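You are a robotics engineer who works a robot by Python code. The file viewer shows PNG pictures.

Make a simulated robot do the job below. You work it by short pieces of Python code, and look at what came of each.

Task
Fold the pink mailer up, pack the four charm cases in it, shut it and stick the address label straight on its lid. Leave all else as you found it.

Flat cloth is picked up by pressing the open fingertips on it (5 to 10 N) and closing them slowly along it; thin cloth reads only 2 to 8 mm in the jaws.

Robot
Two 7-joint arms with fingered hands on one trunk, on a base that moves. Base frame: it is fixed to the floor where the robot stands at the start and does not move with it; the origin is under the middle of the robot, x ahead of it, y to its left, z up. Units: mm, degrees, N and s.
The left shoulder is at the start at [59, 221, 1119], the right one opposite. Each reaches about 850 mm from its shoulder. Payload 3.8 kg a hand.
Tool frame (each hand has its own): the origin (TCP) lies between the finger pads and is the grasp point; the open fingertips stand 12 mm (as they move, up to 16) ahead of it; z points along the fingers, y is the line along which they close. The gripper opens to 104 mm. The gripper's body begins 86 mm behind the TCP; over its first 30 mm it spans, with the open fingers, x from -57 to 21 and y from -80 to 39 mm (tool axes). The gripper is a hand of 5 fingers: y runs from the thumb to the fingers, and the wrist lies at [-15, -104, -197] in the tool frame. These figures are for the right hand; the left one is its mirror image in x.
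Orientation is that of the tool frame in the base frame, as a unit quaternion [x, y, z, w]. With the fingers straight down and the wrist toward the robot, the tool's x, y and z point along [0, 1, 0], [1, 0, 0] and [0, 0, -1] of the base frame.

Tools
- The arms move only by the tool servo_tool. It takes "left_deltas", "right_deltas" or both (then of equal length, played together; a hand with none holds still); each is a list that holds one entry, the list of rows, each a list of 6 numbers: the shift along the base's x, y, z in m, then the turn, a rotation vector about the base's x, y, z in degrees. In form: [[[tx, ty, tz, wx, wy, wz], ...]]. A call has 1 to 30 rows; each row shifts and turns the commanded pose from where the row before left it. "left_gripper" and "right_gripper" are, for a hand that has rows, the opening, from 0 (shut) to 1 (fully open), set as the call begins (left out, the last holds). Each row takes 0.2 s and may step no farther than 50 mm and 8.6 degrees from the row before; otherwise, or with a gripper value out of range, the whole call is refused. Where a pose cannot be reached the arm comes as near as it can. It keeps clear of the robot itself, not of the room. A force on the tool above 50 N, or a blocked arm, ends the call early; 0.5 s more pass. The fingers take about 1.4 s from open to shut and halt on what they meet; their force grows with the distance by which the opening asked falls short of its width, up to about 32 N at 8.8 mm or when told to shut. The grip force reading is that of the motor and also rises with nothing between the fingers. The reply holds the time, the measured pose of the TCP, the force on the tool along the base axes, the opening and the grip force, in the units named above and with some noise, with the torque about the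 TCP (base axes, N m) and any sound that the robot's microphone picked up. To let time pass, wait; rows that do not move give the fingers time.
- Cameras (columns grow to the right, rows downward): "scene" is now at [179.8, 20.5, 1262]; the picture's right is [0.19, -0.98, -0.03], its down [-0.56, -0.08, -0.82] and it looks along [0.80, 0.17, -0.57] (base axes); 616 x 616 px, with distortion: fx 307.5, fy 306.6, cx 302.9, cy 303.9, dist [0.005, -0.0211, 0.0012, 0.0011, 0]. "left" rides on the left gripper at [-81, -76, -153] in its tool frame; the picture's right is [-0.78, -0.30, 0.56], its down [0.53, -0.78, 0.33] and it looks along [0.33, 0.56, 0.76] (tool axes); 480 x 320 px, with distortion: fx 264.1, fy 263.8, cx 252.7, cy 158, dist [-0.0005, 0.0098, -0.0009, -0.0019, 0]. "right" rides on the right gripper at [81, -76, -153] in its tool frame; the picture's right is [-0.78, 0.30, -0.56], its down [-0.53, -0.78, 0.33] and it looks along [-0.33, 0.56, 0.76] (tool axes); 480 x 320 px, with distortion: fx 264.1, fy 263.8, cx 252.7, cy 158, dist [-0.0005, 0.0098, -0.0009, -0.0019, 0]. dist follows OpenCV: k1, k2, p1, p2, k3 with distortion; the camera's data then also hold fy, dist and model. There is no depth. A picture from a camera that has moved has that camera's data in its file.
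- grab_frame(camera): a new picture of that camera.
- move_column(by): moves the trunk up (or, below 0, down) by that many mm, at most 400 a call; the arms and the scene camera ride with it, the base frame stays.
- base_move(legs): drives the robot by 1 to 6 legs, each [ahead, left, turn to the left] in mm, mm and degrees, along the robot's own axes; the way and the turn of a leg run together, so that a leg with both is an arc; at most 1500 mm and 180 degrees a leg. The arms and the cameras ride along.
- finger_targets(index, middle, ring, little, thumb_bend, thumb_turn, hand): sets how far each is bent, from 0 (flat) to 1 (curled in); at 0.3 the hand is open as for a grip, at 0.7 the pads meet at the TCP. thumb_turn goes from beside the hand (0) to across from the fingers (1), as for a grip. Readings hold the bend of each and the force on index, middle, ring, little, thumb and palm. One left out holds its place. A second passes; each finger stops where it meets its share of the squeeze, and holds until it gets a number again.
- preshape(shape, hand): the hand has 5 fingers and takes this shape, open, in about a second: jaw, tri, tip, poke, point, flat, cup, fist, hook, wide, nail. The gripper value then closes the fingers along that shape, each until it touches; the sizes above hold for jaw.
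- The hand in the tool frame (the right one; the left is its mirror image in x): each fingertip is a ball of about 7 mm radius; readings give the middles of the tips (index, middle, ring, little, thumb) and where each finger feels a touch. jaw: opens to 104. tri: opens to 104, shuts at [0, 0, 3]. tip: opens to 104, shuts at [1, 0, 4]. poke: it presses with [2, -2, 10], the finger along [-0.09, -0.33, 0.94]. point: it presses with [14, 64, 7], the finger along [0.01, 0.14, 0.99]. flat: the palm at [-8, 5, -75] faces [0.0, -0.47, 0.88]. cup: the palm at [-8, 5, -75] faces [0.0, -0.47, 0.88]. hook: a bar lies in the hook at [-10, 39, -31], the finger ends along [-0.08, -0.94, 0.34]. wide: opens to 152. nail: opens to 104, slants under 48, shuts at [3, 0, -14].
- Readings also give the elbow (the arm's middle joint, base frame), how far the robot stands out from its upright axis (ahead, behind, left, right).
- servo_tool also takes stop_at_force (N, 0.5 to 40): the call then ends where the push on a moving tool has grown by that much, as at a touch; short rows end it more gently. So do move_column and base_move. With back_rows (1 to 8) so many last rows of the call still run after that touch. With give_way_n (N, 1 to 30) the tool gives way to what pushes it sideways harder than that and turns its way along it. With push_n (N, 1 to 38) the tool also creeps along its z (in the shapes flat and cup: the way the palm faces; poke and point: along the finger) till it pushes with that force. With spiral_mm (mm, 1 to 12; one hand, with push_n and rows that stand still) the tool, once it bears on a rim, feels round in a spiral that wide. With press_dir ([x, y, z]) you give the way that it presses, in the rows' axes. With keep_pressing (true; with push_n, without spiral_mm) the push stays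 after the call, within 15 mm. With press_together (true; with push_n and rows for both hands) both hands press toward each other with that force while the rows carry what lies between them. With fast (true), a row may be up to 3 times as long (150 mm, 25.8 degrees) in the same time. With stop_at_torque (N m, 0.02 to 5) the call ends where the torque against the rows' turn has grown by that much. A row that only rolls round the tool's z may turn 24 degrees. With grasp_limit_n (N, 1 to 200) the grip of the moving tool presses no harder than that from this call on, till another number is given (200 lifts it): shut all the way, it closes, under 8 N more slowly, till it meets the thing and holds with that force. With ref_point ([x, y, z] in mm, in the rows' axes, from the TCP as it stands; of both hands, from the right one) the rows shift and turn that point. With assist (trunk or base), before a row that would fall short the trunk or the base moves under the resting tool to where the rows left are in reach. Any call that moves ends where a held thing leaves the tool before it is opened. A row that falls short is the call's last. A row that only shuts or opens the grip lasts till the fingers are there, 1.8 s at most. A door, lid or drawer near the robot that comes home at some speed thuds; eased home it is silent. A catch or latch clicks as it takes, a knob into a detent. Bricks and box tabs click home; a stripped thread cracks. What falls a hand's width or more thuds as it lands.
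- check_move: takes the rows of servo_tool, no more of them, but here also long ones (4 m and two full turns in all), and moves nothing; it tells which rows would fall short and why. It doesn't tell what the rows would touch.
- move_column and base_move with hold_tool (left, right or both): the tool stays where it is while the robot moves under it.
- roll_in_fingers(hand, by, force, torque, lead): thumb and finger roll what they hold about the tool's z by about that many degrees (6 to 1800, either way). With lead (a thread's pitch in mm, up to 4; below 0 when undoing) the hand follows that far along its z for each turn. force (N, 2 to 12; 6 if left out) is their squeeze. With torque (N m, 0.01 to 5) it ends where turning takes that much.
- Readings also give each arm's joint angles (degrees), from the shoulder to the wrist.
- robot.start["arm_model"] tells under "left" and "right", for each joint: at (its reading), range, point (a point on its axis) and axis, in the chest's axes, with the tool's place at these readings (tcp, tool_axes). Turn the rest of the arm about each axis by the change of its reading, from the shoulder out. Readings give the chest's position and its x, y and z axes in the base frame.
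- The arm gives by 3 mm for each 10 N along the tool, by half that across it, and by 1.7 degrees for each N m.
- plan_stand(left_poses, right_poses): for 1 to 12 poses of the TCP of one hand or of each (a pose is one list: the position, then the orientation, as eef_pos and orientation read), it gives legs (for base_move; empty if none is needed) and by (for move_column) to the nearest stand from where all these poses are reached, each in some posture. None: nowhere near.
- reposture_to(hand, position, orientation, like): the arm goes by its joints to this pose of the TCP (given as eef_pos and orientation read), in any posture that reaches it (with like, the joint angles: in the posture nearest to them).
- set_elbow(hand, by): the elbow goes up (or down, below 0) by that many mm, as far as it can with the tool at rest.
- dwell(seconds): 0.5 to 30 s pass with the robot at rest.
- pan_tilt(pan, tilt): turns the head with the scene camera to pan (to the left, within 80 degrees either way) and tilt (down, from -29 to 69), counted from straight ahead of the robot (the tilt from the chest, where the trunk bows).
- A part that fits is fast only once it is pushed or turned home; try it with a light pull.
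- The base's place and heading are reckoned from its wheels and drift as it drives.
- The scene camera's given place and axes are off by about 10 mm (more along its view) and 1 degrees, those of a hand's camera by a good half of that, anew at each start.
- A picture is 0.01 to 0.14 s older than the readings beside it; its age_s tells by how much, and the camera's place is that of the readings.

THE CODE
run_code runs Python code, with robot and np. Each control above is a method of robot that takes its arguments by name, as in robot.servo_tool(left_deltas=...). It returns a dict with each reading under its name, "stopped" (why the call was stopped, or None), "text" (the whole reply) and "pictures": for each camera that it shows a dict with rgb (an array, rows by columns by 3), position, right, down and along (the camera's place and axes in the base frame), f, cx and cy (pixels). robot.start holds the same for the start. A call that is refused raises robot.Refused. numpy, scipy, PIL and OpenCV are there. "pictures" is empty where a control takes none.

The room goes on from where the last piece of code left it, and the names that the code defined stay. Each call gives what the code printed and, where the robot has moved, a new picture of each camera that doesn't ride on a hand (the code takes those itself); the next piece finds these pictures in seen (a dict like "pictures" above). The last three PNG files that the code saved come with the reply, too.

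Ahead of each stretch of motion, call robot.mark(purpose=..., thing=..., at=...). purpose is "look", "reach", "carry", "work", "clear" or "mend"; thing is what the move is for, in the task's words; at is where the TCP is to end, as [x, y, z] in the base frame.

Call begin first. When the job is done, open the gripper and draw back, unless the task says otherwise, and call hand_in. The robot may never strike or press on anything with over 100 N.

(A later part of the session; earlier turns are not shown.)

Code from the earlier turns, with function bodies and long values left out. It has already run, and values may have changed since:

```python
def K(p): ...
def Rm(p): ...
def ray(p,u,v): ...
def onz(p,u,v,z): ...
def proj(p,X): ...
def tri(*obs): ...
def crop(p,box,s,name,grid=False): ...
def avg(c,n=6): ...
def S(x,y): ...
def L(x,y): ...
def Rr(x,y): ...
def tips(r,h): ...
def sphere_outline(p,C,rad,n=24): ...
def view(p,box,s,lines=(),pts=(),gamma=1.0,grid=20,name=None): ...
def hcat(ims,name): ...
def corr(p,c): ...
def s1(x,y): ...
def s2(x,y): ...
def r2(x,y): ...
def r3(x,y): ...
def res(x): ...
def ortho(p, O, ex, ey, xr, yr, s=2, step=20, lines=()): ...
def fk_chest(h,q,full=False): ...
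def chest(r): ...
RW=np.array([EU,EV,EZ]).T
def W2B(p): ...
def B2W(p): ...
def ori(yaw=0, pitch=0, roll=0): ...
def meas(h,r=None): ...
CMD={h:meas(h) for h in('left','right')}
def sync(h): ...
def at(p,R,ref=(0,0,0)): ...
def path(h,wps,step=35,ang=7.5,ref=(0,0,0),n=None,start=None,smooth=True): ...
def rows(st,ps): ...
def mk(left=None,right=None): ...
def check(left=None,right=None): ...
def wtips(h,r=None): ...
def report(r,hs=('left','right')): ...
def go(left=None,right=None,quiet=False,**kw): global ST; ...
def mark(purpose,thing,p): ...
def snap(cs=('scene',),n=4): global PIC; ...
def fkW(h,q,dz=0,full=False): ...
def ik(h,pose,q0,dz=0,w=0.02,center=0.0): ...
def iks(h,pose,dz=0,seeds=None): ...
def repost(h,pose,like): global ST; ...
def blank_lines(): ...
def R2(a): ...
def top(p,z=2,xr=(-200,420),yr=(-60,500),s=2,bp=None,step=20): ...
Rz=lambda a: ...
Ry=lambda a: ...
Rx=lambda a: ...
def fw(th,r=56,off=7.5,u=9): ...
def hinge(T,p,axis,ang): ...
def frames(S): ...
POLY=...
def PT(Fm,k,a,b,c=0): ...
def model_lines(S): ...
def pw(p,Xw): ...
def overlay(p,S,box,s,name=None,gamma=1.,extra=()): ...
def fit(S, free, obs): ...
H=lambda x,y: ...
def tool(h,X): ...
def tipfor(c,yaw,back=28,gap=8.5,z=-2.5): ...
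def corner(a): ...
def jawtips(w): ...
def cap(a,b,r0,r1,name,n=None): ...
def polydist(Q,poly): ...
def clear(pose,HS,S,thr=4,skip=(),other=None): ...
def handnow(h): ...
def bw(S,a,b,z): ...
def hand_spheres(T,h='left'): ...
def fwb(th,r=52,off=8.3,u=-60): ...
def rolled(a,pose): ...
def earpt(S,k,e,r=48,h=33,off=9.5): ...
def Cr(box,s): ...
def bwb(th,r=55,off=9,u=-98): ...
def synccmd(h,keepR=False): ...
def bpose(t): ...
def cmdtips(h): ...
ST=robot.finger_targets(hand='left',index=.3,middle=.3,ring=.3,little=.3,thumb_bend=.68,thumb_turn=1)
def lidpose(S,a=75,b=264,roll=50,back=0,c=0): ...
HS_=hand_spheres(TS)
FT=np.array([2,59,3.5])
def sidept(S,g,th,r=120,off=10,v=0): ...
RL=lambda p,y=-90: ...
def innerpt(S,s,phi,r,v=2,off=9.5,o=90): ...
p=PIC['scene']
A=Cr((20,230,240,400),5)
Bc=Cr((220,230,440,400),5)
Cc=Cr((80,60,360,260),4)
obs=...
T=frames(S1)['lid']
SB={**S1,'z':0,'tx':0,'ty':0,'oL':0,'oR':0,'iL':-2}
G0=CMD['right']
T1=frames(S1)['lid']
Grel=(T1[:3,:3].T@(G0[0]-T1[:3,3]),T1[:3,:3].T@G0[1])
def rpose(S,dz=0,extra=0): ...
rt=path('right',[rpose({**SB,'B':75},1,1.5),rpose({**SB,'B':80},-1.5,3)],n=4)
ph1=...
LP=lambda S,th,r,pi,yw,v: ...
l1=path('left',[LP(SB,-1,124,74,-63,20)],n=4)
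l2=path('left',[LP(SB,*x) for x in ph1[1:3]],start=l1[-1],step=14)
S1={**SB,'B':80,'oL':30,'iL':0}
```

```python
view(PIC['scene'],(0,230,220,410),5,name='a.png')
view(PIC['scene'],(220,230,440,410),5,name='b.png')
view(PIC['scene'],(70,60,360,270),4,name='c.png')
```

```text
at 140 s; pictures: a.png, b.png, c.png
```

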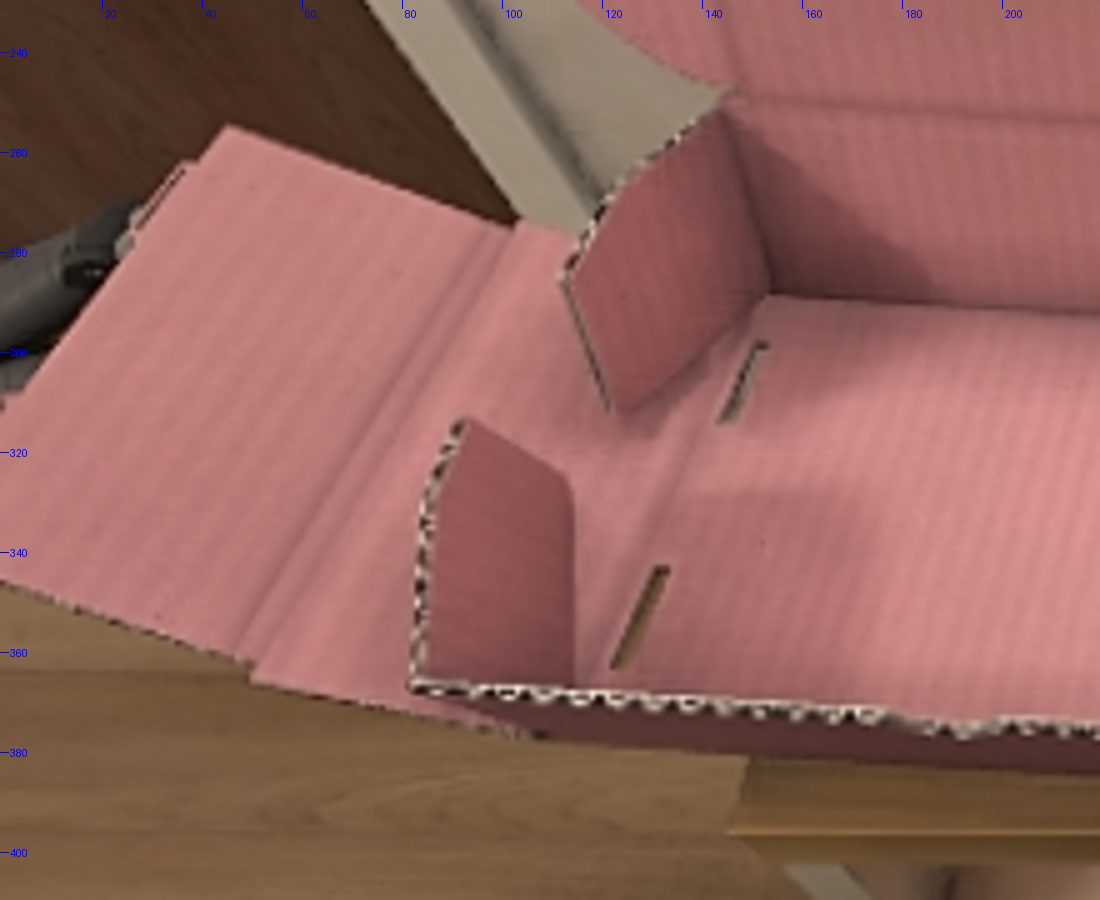

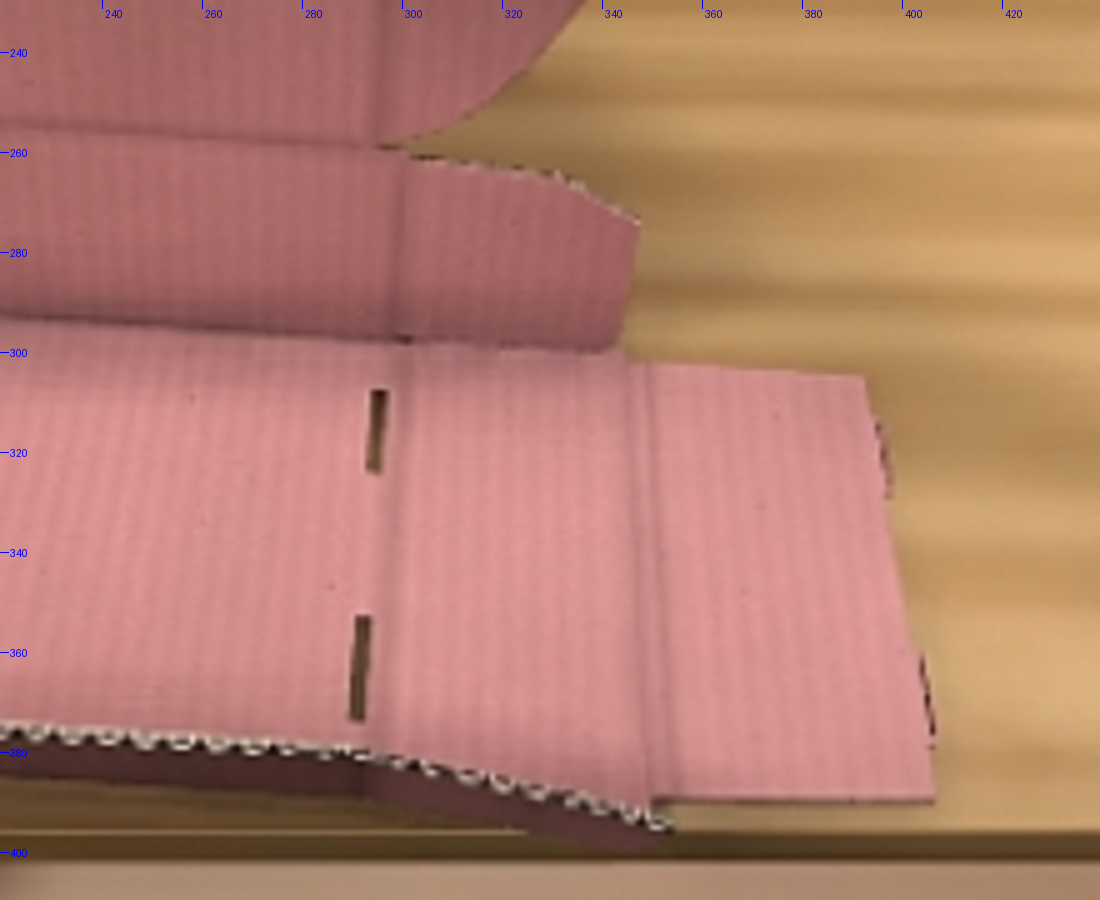

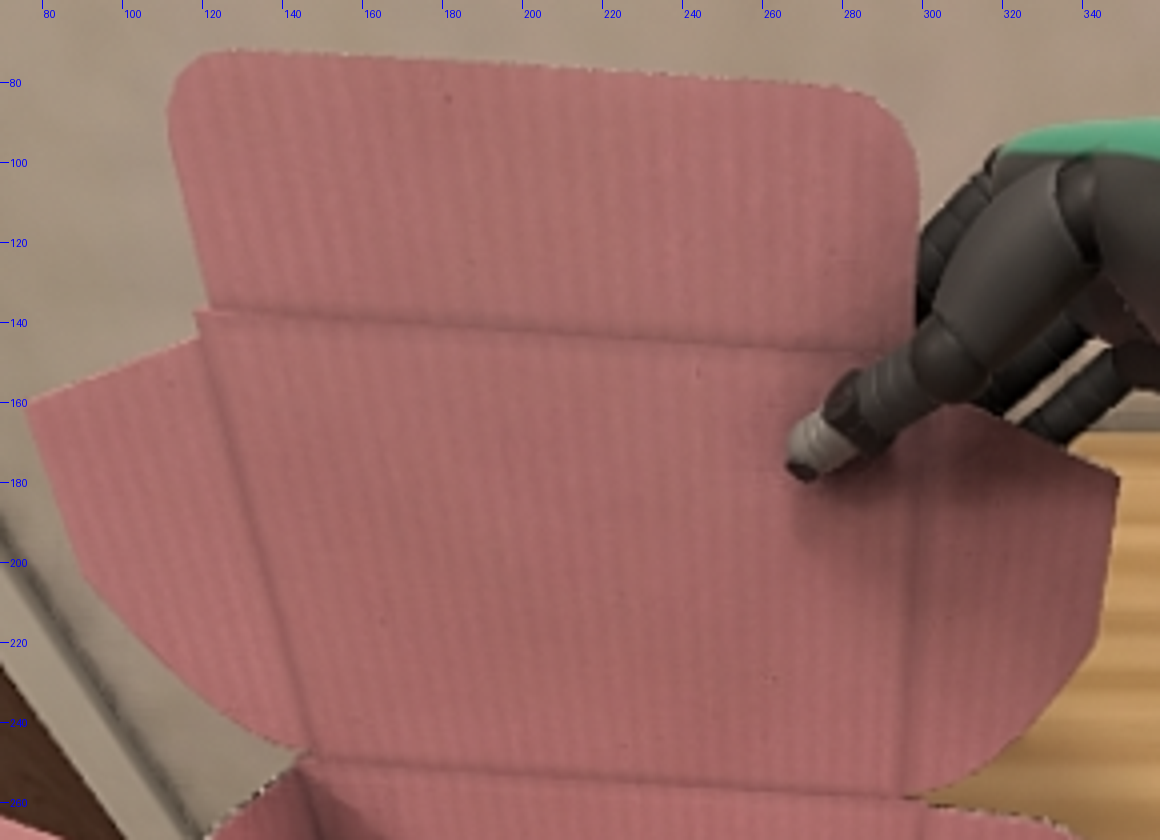

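```python
p=PIC['scene'];A=Cr((0,230,220,410),5);Bc=Cr((220,230,440,410),5);Cc=Cr((70,60,360,270),4);pl=PIC['left'];H2=Cr((0,0,480,320),2)
obs=[(p,'floor',-109,55,*A(762,342)),(p,'floor',-109,24,*A(725,423)),(p,'floor',-109,-24,*A(663,567)),(p,'floor',-109,-55,*A(617,668)),
(p,'floor',109,55,*Bc(380,390)),(p,'floor',109,24,*Bc(373,473)),(p,'floor',109,-24,*Bc(364,616)),(p,'floor',109,-55,*Bc(357,721)),
(p,'iR',257.5,68,*Bc(863,377)),(p,'iR',257.5,-68,*Bc(935,797)),(p,'iL',-257.5,68,*A(229,124)),(p,'oL',-185,-75,*A(251,680)),(p,'oL',-185,75,*A(518,221)),
(p,'F',-112.5,-142.5,*A(413,685)),(p,'F',112.5,-142.5,*Bc(362,754)),(p,'eFL',-182,-124,*A(464,419)),(p,'eFL',-182,-77,*A(570,480)),
(p,'eBL',-182,77,*A(614,415)),(p,'eBL',-182,124,*A(563,278)),(p,'B',-104,141.5,*Cc(309,752)),(p,'B',104,141.5,*Cc(903,797)),
(p,'lid',-104,285,*Cc(195,312)),(p,'dL',-163,258,*Cc(27,404)),(p,'dR',163,258,*Cc(1120,478)),(p,'eBR',182,124,*Bc(640,222)),
(pl,'iL',-257.5,-68,*H2(563,28)),(pl,'oL',-185,-75,*H2(736,146)),(pl,'F',-112.5,-142.5,*H2(777,75)),(pl,'oL',-115.5,75,*H2(585,377))]
S1=fit({**SB,'B':75,'oL':20},['u','v','rot','z','tx','ty','F','B','lid','eFL','eBL','iL','oL','oR','tuck'][:-1],obs)
overlay(PIC['scene'],S1,(0,20,460,420),2,'a.png')
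overlay(PIC['left'],S1,(0,0,480,320),2,'b.png')
overlay(PIC['right'],S1,(0,0,480,320),2,'c.png')
T=frames(S1)['lid'];print('grip in lid',((wtips('right')-T[:3,3])@T[:3,:3]).round(1))
T=frames(S1)['iL'];print('left in iL',((wtips('left')-T[:3,3])@T[:3,:3]).round(1))
print([PT(frames(S1),'floor',a,b).round(1) for a in(-115,115) for b in(-73,73)])
print(ST['text'])
```

```text
rms 0.59 {'u': 75.1, 'v': 88.6, 'rot': -2.5, 'z': 5.2, 'tx': 0.4, 'ty': 2.6, 'F': 74.4, 'B': 74.1, 'lid': 2.0, 'eFL': 73.8, 'eBL': 78.5, 'iL': 13.7, 'oL': 21.5, 'oR': 2.8}
grip in lid [[ 66.4 268.1  -6.7]
 [ 80.1 255.8  -7.6]
 [ 94.1 245.4  -7.7]
 [113.2 243.8 -10.1]
 [ 71.7 263.5   6.2]]
left in iL [[-220.1   23.4   -9.1]
 [-225.    39.4  -12.1]
 [-232.6   53.5  -15.4]
 [-252.1   61.5  -26.5]
 [-197.9   21.4  -73.1]]
[array([-42.8,  20.6,  11.4]), array([-36.5, 166.5,  12.5]), array([186.7,  10.7,   0.9]), array([193.1, 156.6,   1.9])]
t: 140.1
left_eef_pos: [518.7, 760.3, 849.5]
left_orientation: [0.792, 0.171, 0.124, 0.573]
left_contact_force: [0.3, 0.9, -1.7]
left_torque: [-0.01, -0.05, -0.07]
left_width: 53.7
left_grasp_force: 0.6
left_shape: fingers
left_bend: [0.31, 0.3, 0.3, 0.31, 0.69, 1.0]
left_finger forces: [1.5, 0.0, 0.0, 0.1, 0.1, 0.1]
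left_fingertips: [[-6.0, 57.9, 3.4], [11.0, 58.6, 3.1], [26.9, 59.8, -0.3], [41.9, 57.1, -18.7], [-0.3, -9.6, 3.5]]
left_touch: [[-9.4, 64.9, 6.4], -, -, -, -]
left_joint angles: [11.2, 39.7, 12.2, 64.2, 146.4, -101.4, -98.0]
left_elbow: [182.9, 778.8, 898.4]
right_eef_pos: [647.5, 451.6, 1039.3]
right_orientation: [0.603, 0.676, 0.256, -0.338]
right_contact_force: [0.7, -0.7, 0.3]
right_torque: [0.02, 0.03, -0.04]
right_width: 0.0
right_grasp_force: 20.6
right_shape: wide
right_bend: [0.69, 0.72, 0.72, 0.72, 0.69, 1.0]
right_finger forces: [15.8, 3.2, 1.5, 0.0, 20.6, 0.0]
right_fingertips: [[7.2, 4.2, 4.9], [-11.0, 2.3, 3.2], [-28.0, -0.2, 0.0], [-42.5, 0.9, -12.7], [2.4, -9.5, 3.1]]
right_touch: [[9.8, 0.6, 4.3], [-10.2, -3.0, 2.6], [-26.6, -5.2, 0.3], -, [0.6, -3.6, 2.9]]
right_joint angles: [55.6, 26.9, -33.1, 118.4, 51.8, -76.2, 75.7]
right_elbow: [454.1, 55.1, 950.8]
left joints allow a turn about the tool's z of: [30.0, -110.0]
right joints allow a turn about the tool's z of: [140.0, -220.0]
trunk travel left (down, up): [-199.0, 257.0]
robot x, y, heading: [143.2, 361.9, 7.2]
stands out: [557.0, 361.0, 621.0, 410.0]
chest position: [165.0, 360.6, 1125.5]
chest axes: [[0.9773, 0.1233, -0.1725], [-0.1252, 0.9921, 0.0], [0.1711, 0.0216, 0.985]]
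head pan, tilt: [0.1, 42.1]
at 140 s; pictures: a.png, b.png, c.png
```

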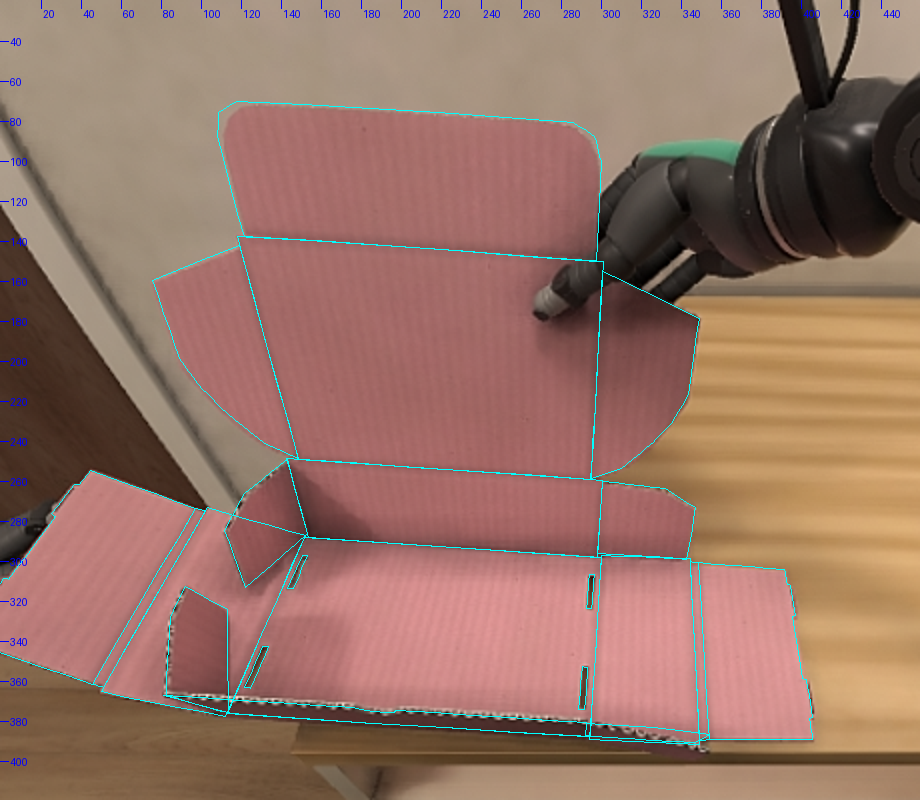

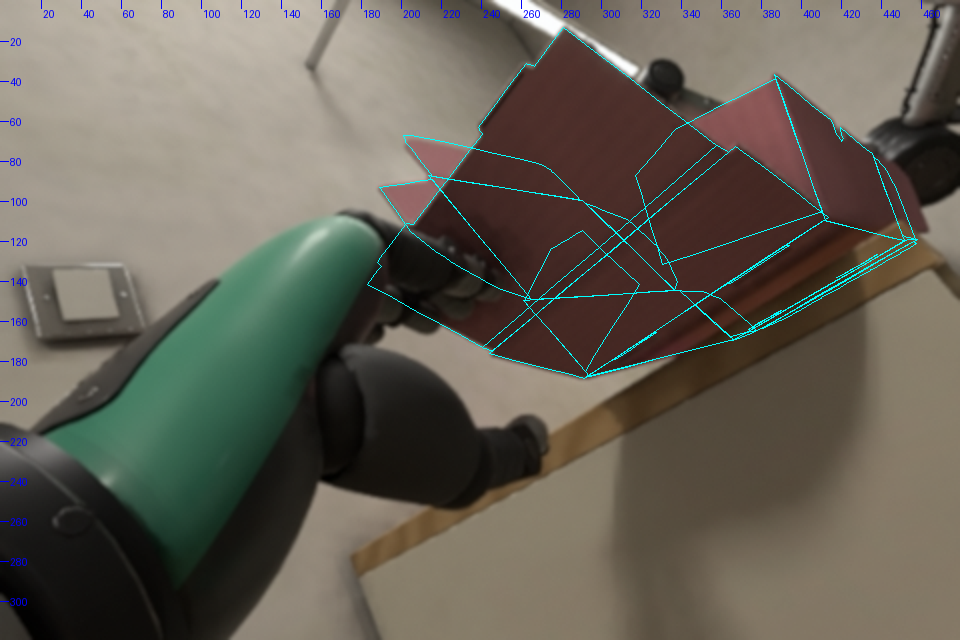

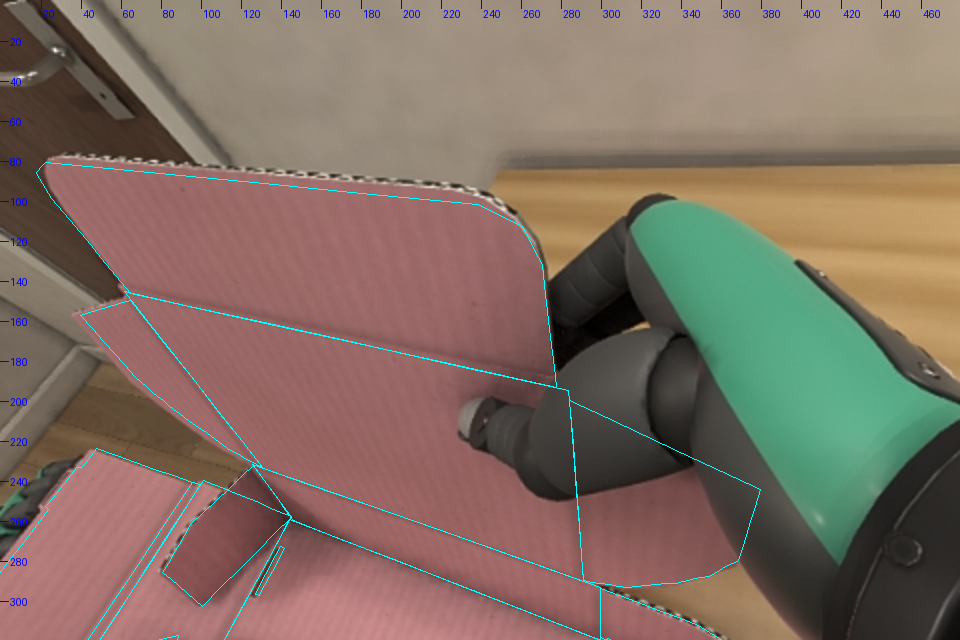

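```python
p0,R0=CMD['right']
rt=[(p0+[-1.5,-1,-1.5],R0),(p0+[-3,-2,-3],R0),(p0+[-3,-2,-3],R0),(p0+[-3,-2,-3],R0)]
r=go(right=rt)
print(np.array(r['right_mean force'])@RW,np.array(r['right_torque'])@RW)
snap(('scene','left'))
overlay(PIC['scene'],S1,(0,20,460,420),2,'a.png')
overlay(PIC['left'],S1,(0,0,480,320),2,'b.png')
```

```text
t 141.4 stopped: None
  > left_mean force: [-0.48, 1.05, -1.25]
  > left_touch: [[-11.8, 68.7, 4.6], -, -, -, -]
  > right_mean force: [1.6, -0.73, 3.73]
  > right_touch: [[8.2, 0.1, 4.1], [-10.8, -3.3, 1.6], [-25.8, -4.1, 0.3], -, [1.5, -3.9, 2.9]]
  > right joints allow a turn about the tool's z of: [110.0, -220.0]
right W [158.1 205.2 187.3] err [-1.1  0.5  2.2] [0.1 0.  0.1] F [-0.2  0.4  3.6] w 0.0 ff [14.4, 3.6, 2.6, 0.1, 20.4, 0.1] q [ 55  26 -34 119  51 -76  76]
[0.9299929  1.49265307 3.73      ] [-0.01378058 -0.02846218  0.04      ]
at 141 s; pictures: scene, a.png, b.png
```

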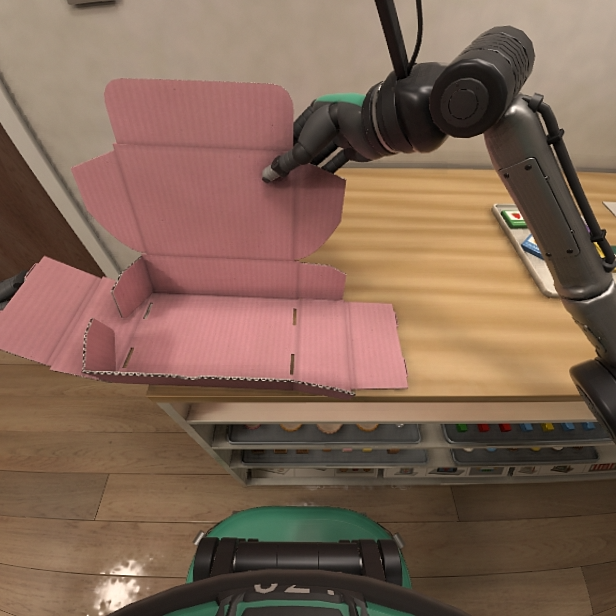

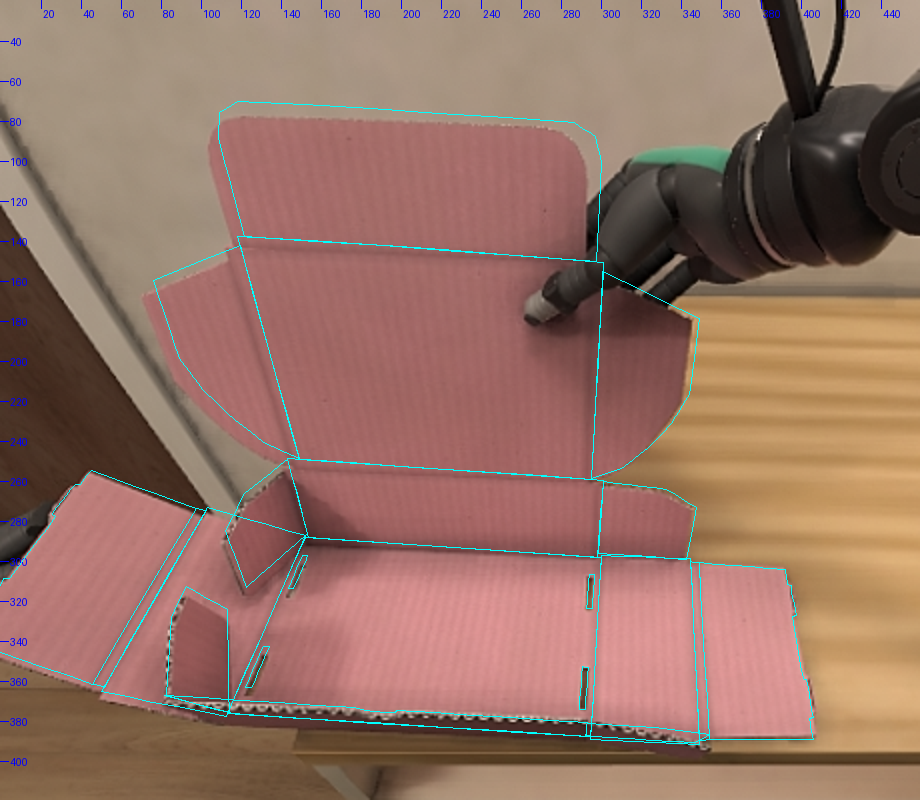

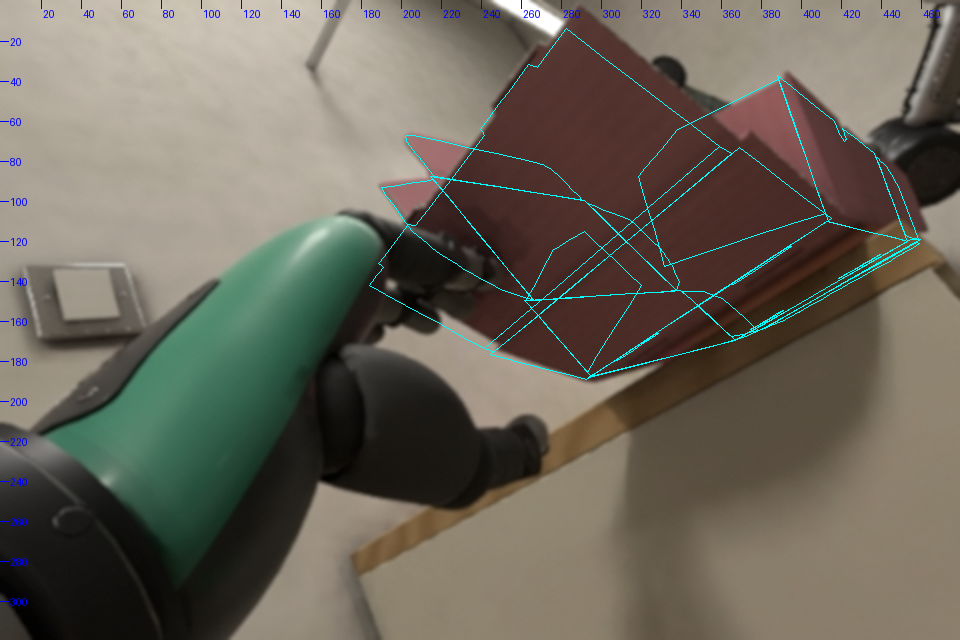

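```python
SB={**S1,'u':76,'v':87,'rot':-1.3,'ty':1.2,'z':2.5,'tx':0,'B':76.3,'oL':25,'iL':15,'oR':1}
T=frames(SB)['iL'];print('left in iL',((wtips('left')-T[:3,3])@T[:3,:3]).round(1), ((CMD['left'][0]+CMD['left'][1]@FT-T[:3,3])@T[:3,:3]).round(1))
def LQ(S,th,ri,pi,yw,v,il=15,off=10.5): return at(PT(frames({**S,'oL':th,'iL':il}),'iL',-191.5-ri,v,-off),RL(pi,yw),FT)
wp=[(36,34,72,-73,30),(48,35,71,-77,25),(60,36,70,-81,19)]
for x in wp: print(x,clear(LQ(SB,*x),HS_,{**SB,'B':80,'oL':x[0],'iL':15},skip=('iL',)))
l2=path('left',[LQ(SB,*x) for x in wp],step=10)
p0,R0=CMD['right']
rt=path('right',[(p0+[-2,-12,1.5],Rz(-4)@Rx(4)@R0)],n=len(l2))
print(len(l2))
r=go(left=l2+[l2[-1]]*2,right=rt)
print(np.array(r['right_mean force'])@RW,np.array(r['left_mean force'])@RW)
snap(('scene','left','right'))
S1={**SB,'B':80,'oL':60}
overlay(PIC['scene'],S1,(0,20,460,420),2,'a.png')
overlay(PIC['left'],S1,(0,0,480,320),2,'b.png')
overlay(PIC['right'],S1,(0,0,480,320),2,'c.png')
```

```text
left in iL [[-224.3   26.6   -6.1]
 [-226.    44.9  -11.9]
 [-234.4   59.4  -16.2]
 [-253.1   67.9  -28.4]
 [-196.5   28.   -72.3]] [-224.4   37.1  -11.7]
(36, 34, 72, -73, 30) {}
(48, 35, 71, -77, 25) {}
(60, 36, 70, -81, 19) {}
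8
t 143.9 stopped: None
  > left_mean force: [-0.04, 1.19, -0.47]
  > left_touch: [-, [8.4, 66.0, 11.7], -, -, -]
  > right_mean force: [0.51, -0.71, 2.54]
  > right_touch: [[6.2, -0.9, 4.2], [-10.9, -2.9, 2.4], [-25.8, -5.4, -0.3], -, [0.1, -3.9, 3.0]]
  > left joints allow a turn about the tool's z of: [70.0, -260.0]
  > right joints allow a turn about the tool's z of: [100.0, -230.0]
left W [-114.9  105.7   51.8] err [2.5 1.  0.6] [-0.2 -0.2 -0.1] F [-0.1 -0.3 -0.9] w 54.3 ff [0.1, 0.9, 0.0, 0.0, 0.0, 0.0] q [  8  42  12  79 148 -98 -90]
right W [157.6 193.1 187.4] err [0.4 0.5 0.8] [-0.4  0.1  0.4] F [-0.1 -0.2  1.5] w 0.0 ff [13.5, 4.2, 3.0, 0.0, 20.5, 0.0] q [ 53  27 -35 125  43 -76  82]
[0.76977228 0.41430742 2.54      ] [-1.18524051  0.11359991 -0.47      ]
at 144 s; pictures: scene, a.png, b.png, c.png
```

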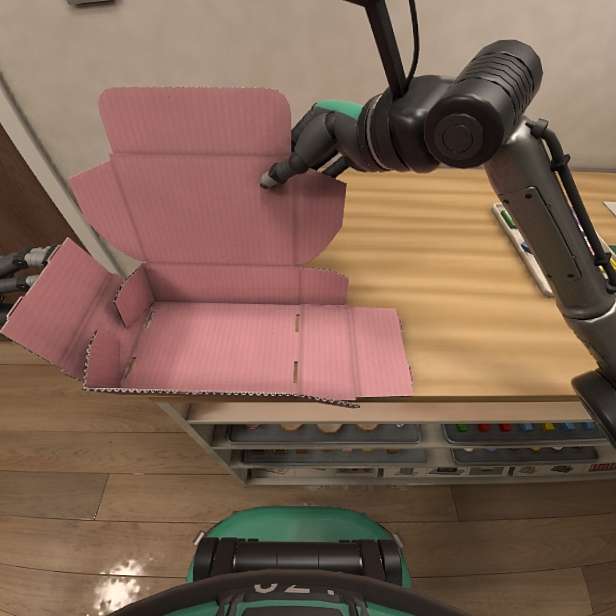

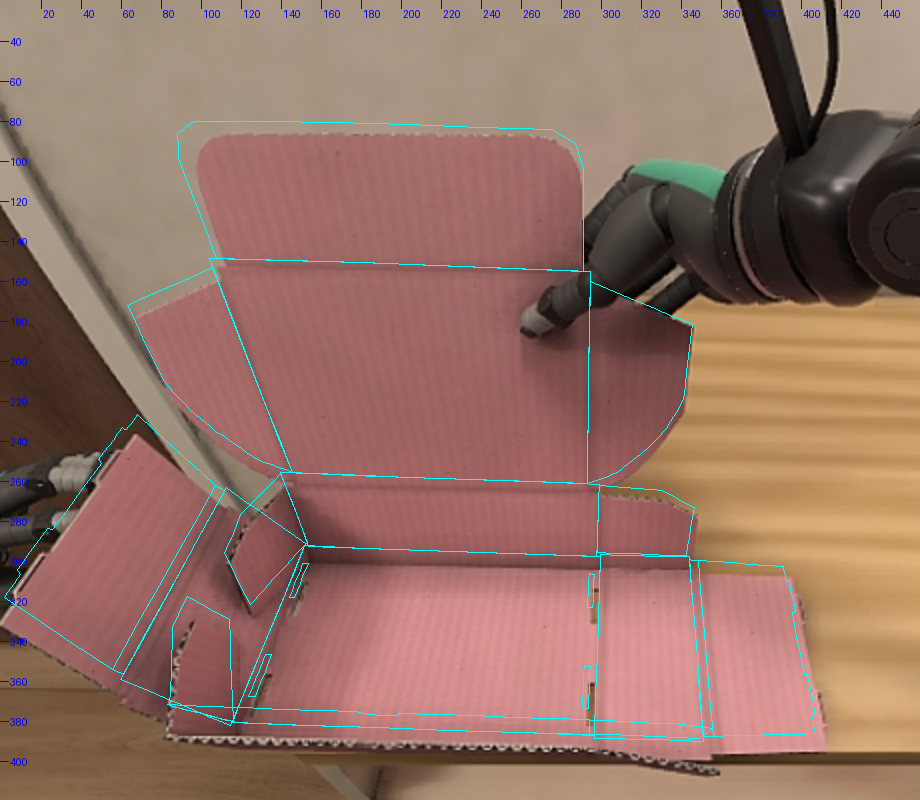

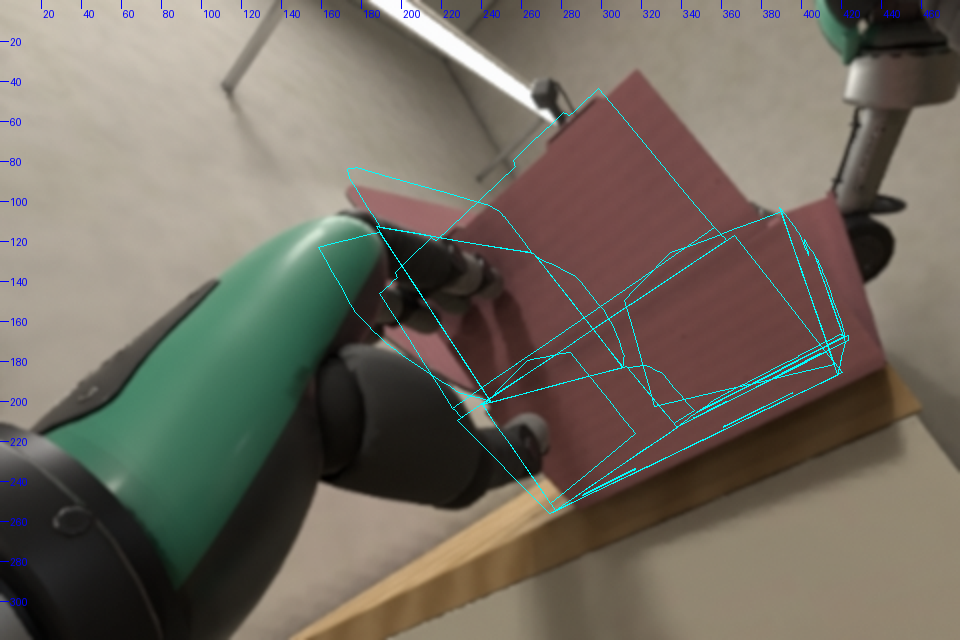

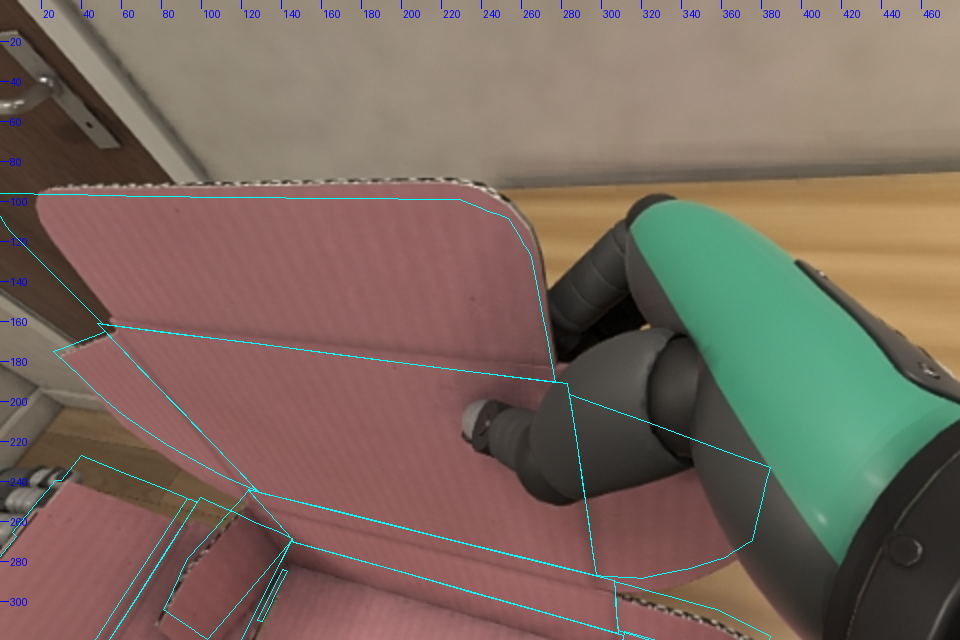

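```python
view(PIC['scene'],(0,230,220,420),5,name='a.png')
view(PIC['scene'],(220,230,440,420),5,name='b.png')
view(PIC['scene'],(60,70,360,280),4,name='c.png')
```

```text
at 144 s; pictures: a.png, b.png, c.png
```

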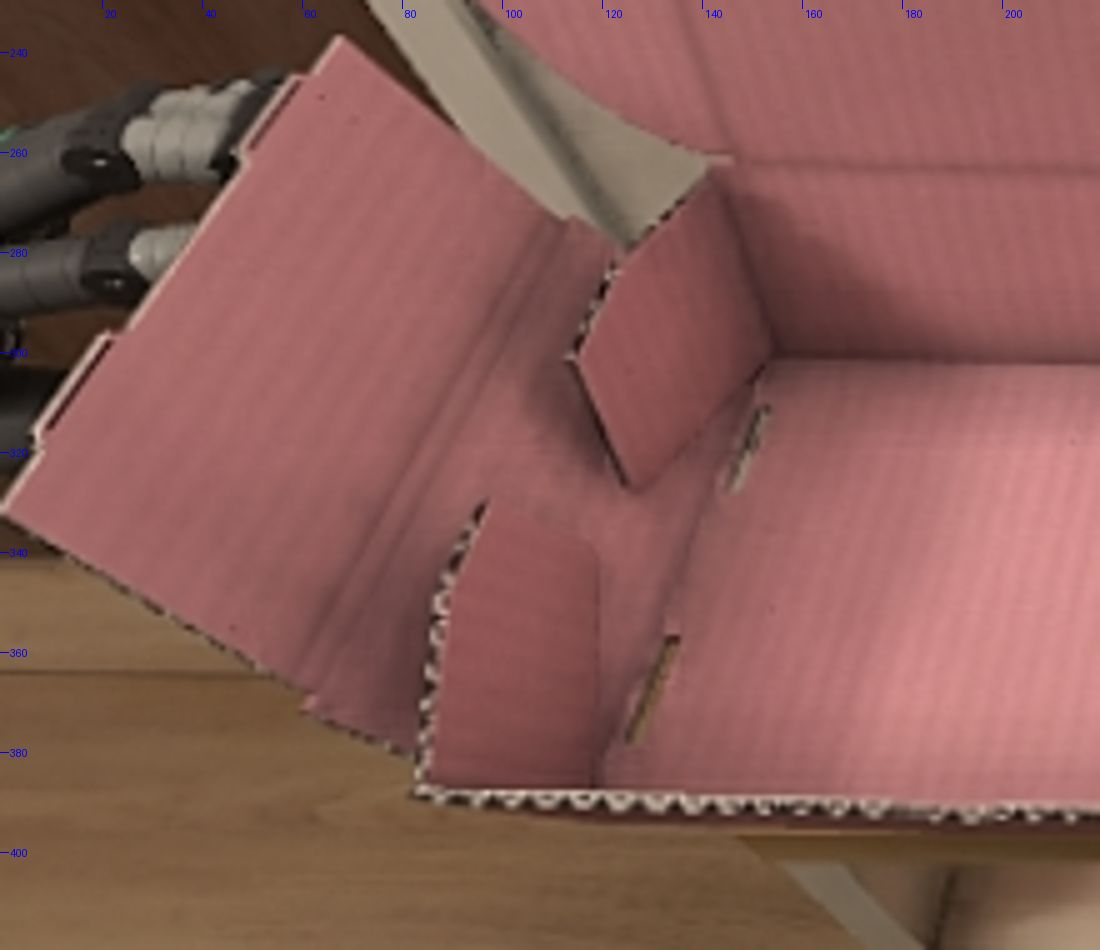

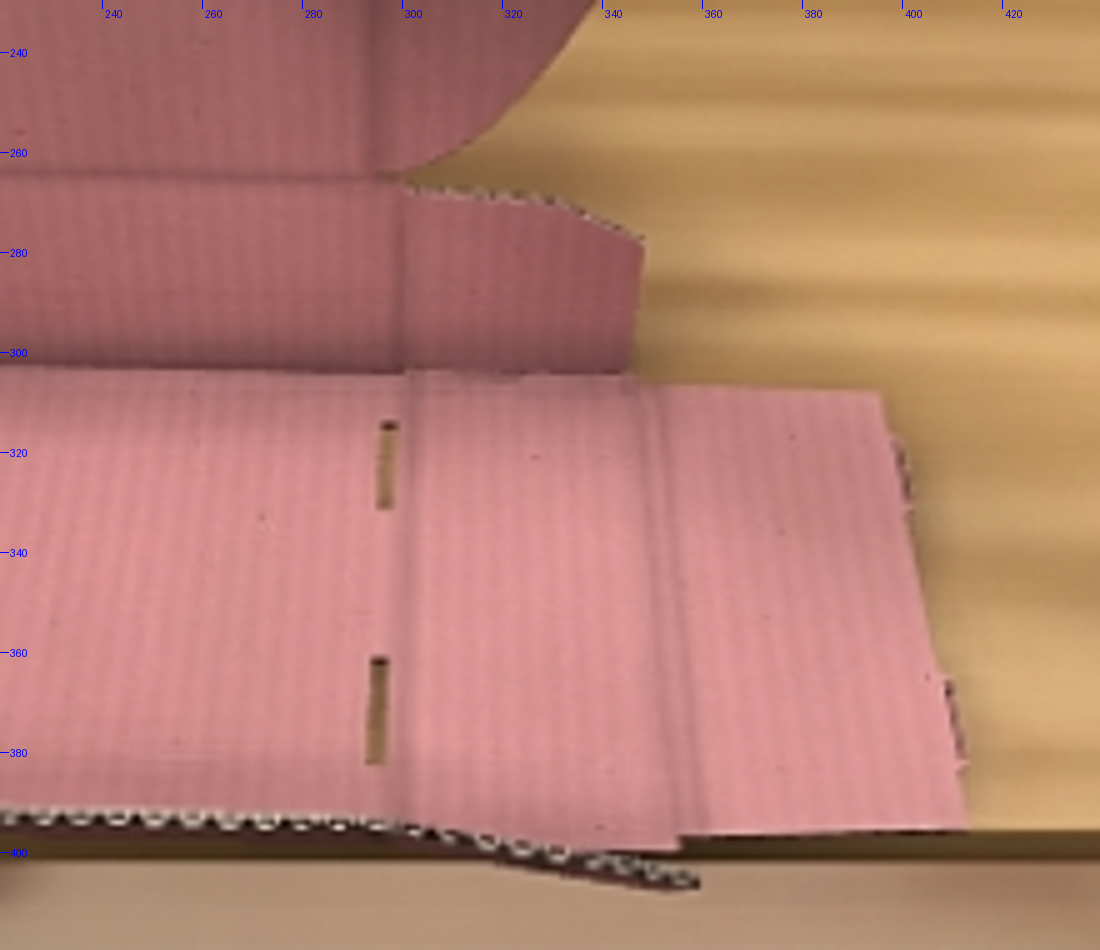

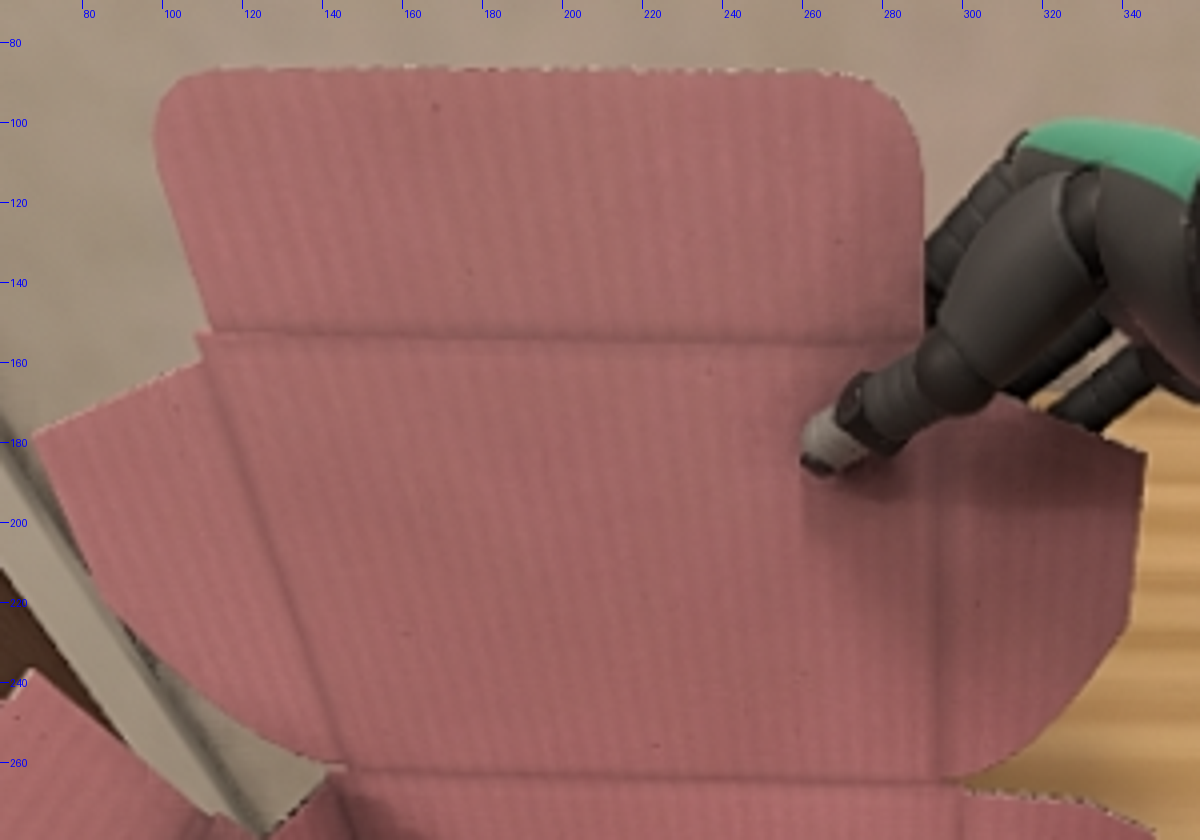

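```python
p=PIC['scene'];A=Cr((0,230,220,420),5);Bc=Cr((220,230,440,420),5);Cc=Cr((60,70,360,280),4);pl=PIC['left']
obs=[(p,'floor',-109,55,*A(764,405)),(p,'floor',-109,24,*A(733,492)),(p,'floor',-109,-24,*A(673,636)),(p,'floor',-109,-55,*A(633,742)),
(p,'floor',109,55,*Bc(390,422)),(p,'floor',109,24,*Bc(385,509)),(p,'floor',109,-24,*Bc(380,657)),(p,'floor',109,-55,*Bc(375,765)),
(p,'iR',257.5,68,*Bc(880,394)),(p,'iR',257.5,-68,*Bc(967,827)),(p,'iL',-257.5,68,*A(340,36)),(p,'iL',-257.5,-68,*A(0,511)),(p,'oL',-185,-75,*A(304,708)),(p,'oL',-185,75,*A(571,216)),
(p,'F',-112.5,-142.5,*A(420,796)),(p,'F',112.5,-142.5,*Bc(392,826)),(p,'eFL',-182,-124,*A(485,501)),(p,'eFL',-182,-77,*A(597,552)),
(p,'eBL',-182,77,*A(629,488)),(p,'eBL',-182,124,*A(571,358)),(p,'B',-104,141.5,*Cc(346,768)),(p,'B',104,141.5,*Cc(942,780)),
(p,'lid',-104,285,*Cc(195,333)),(p,'dL',-163,258,*Cc(33,437)),(p,'dR',163,258,*Cc(1146,455)),(p,'eBR',182,124,*Bc(644,240)),
(pl,'iL',-257.5,-68,*H2(637,69)),(pl,'oL',-185,-75,*H2(776,214)),(pl,'F',-112.5,-142.5,*H2(830,197)),(pl,'oL',-115.5,-75,*H2(886,362))]
S1=fit({**SB,'B':75,'oL':60},['u','v','rot','z','tx','ty','F','B','lid','eFL','eBL','iL','oL','oR'],obs)
overlay(PIC['scene'],S1,(0,20,460,420),2,'a.png')
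overlay(PIC['left'],S1,(0,0,480,320),2,'b.png')
def intip(h,S,k):
    T=frames(S)[k];return ((wtips(h)-T[:3,3])@T[:3,:3]).round(1)
print(intip('right',S1,'lid'));print(intip('left',S1,'iL'));print(intip('left',S1,'floor'))
print([PT(frames(S1),'floor',a,b).round(1) for a in(-115,115) for b in(-73,73)])
```

```text
rms 0.78 {'u': 79.5, 'v': 74.1, 'rot': -0.9, 'z': 0.2, 'tx': 0.0, 'ty': 0.6, 'F': 71.7, 'B': 74.1, 'lid': 4.2, 'eFL': 79.8, 'eBL': 81.2, 'iL': 9.4, 'oL': 63.6, 'oR': 1.3}
[[ 67.7 266.9  -8. ]
 [ 80.6 254.   -8.5]
 [ 90.9 244.4  -7.9]
 [111.6 241.7  -8.2]
 [ 72.3 261.7   5.1]]
[[-229.9   26.7  -12.7]
 [-233.7   43.8  -12.9]
 [-235.4   58.4  -18.9]
 [-244.7   70.6  -37.3]
 [-176.1   28.3  -52.7]]
[[-172.7   26.7  101. ]
 [-173.9   43.8  104.6]
 [-180.2   58.4  104.6]
 [-200.5   70.6  108. ]
 [-195.2   28.3   37.9]]
[array([-36.6,   2.9,   2.8]), array([-34.3, 148.8,   2.9]), array([193.3,  -0.7,   0.4]), array([195.6, 145.2,   0.6])]
at 144 s; pictures: a.png, b.png
```

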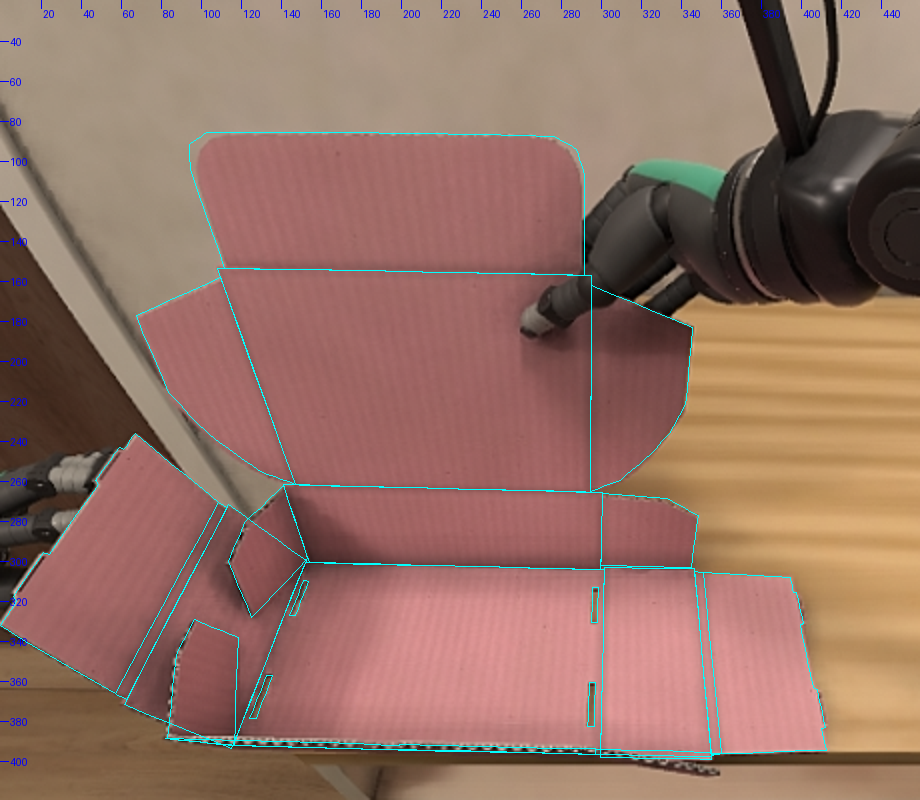

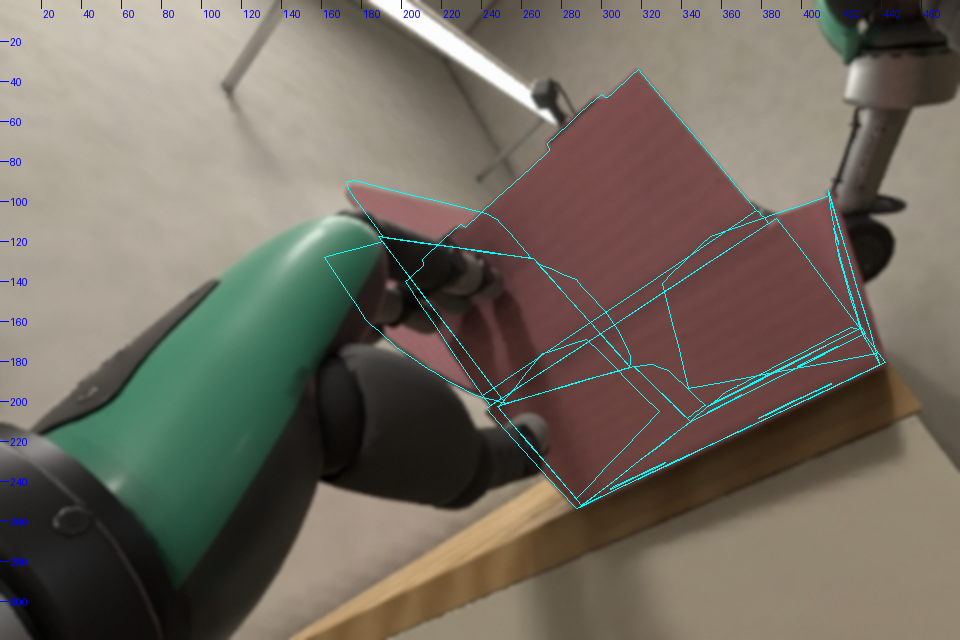

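```python
SB={**S1,'z':0,'tx':0,'ty':0.3}
def IP(S,th,phi,r,v,off,s='L',tf=.55):
    g=-1 if s=='L' else 1;t=min(90,phi*tf);S_={**S,'o'+s:th,'t'+s:t,'i'+s:phi-t}
    return PT(frames(S_),'i'+s,g*(191.5+r),v,-off),S_
HLo=hand_spheres(jawtips(104),'left')
PL=[(75,10,47,69,-82,34,12.5),(88,13,55,68,-83,33,12.5),(91,35,55,61,-83,33,12.5),(92,60,53,48,-84,33,12.5),(91,90,49,33,-85,33,12),(90,110,46,21,-86,33,11),(90,127,44,10,-87,33,10.5)]
def LW(x,S=None):
    P,S_=IP(S or SB,x[0],x[1],x[2],x[5],x[6]);return at(P,RL(x[3],x[4]),FT),S_
oth=(meas('right'),handnow('right'))
for x in PL:
    ps,S_=LW(x);print(x[:2],ps[0].round(),clear(ps,HLo,{**S_,'eFL':90,'eBL':90},thr=10,other=oth))
l2=path('left',[LW(x)[0] for x in PL],step=10,ang=5);print(len(l2));check(left=l2)
```

```text
(75, 10) [-94. 105.  68.] {'iL': ('indextip', 3.0)}
(88, 13) [-63. 104.  81.] {'iL': ('indextip', 3.2)}
(91, 35) [-40. 103.  79.] {'iL': ('indextip', 3.3)}
(92, 60) [-30. 102.  71.] {'iL': ('indextip', 3.7)}
(91, 90) [-31. 102.  57.] {'iL': ('indextip', 3.7)}
(90, 110) [-39. 103.  51.] {'iL': ('middletip', 2.9)}
(90, 127) [-46. 104.  49.] {'iL': ('middletip', 2.3)}
19
CHECK every row is in reach
left fingertips at the last pose, as now bent (base frame): [[520.0, 587.0, 908.0], [538.0, 587.0, 907.0], [552.0, 592.0, 911.0], [567.0, 601.0, 929.0], [514.0, 655.0, 896.0]]
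at 144 s; pictures: scene
```

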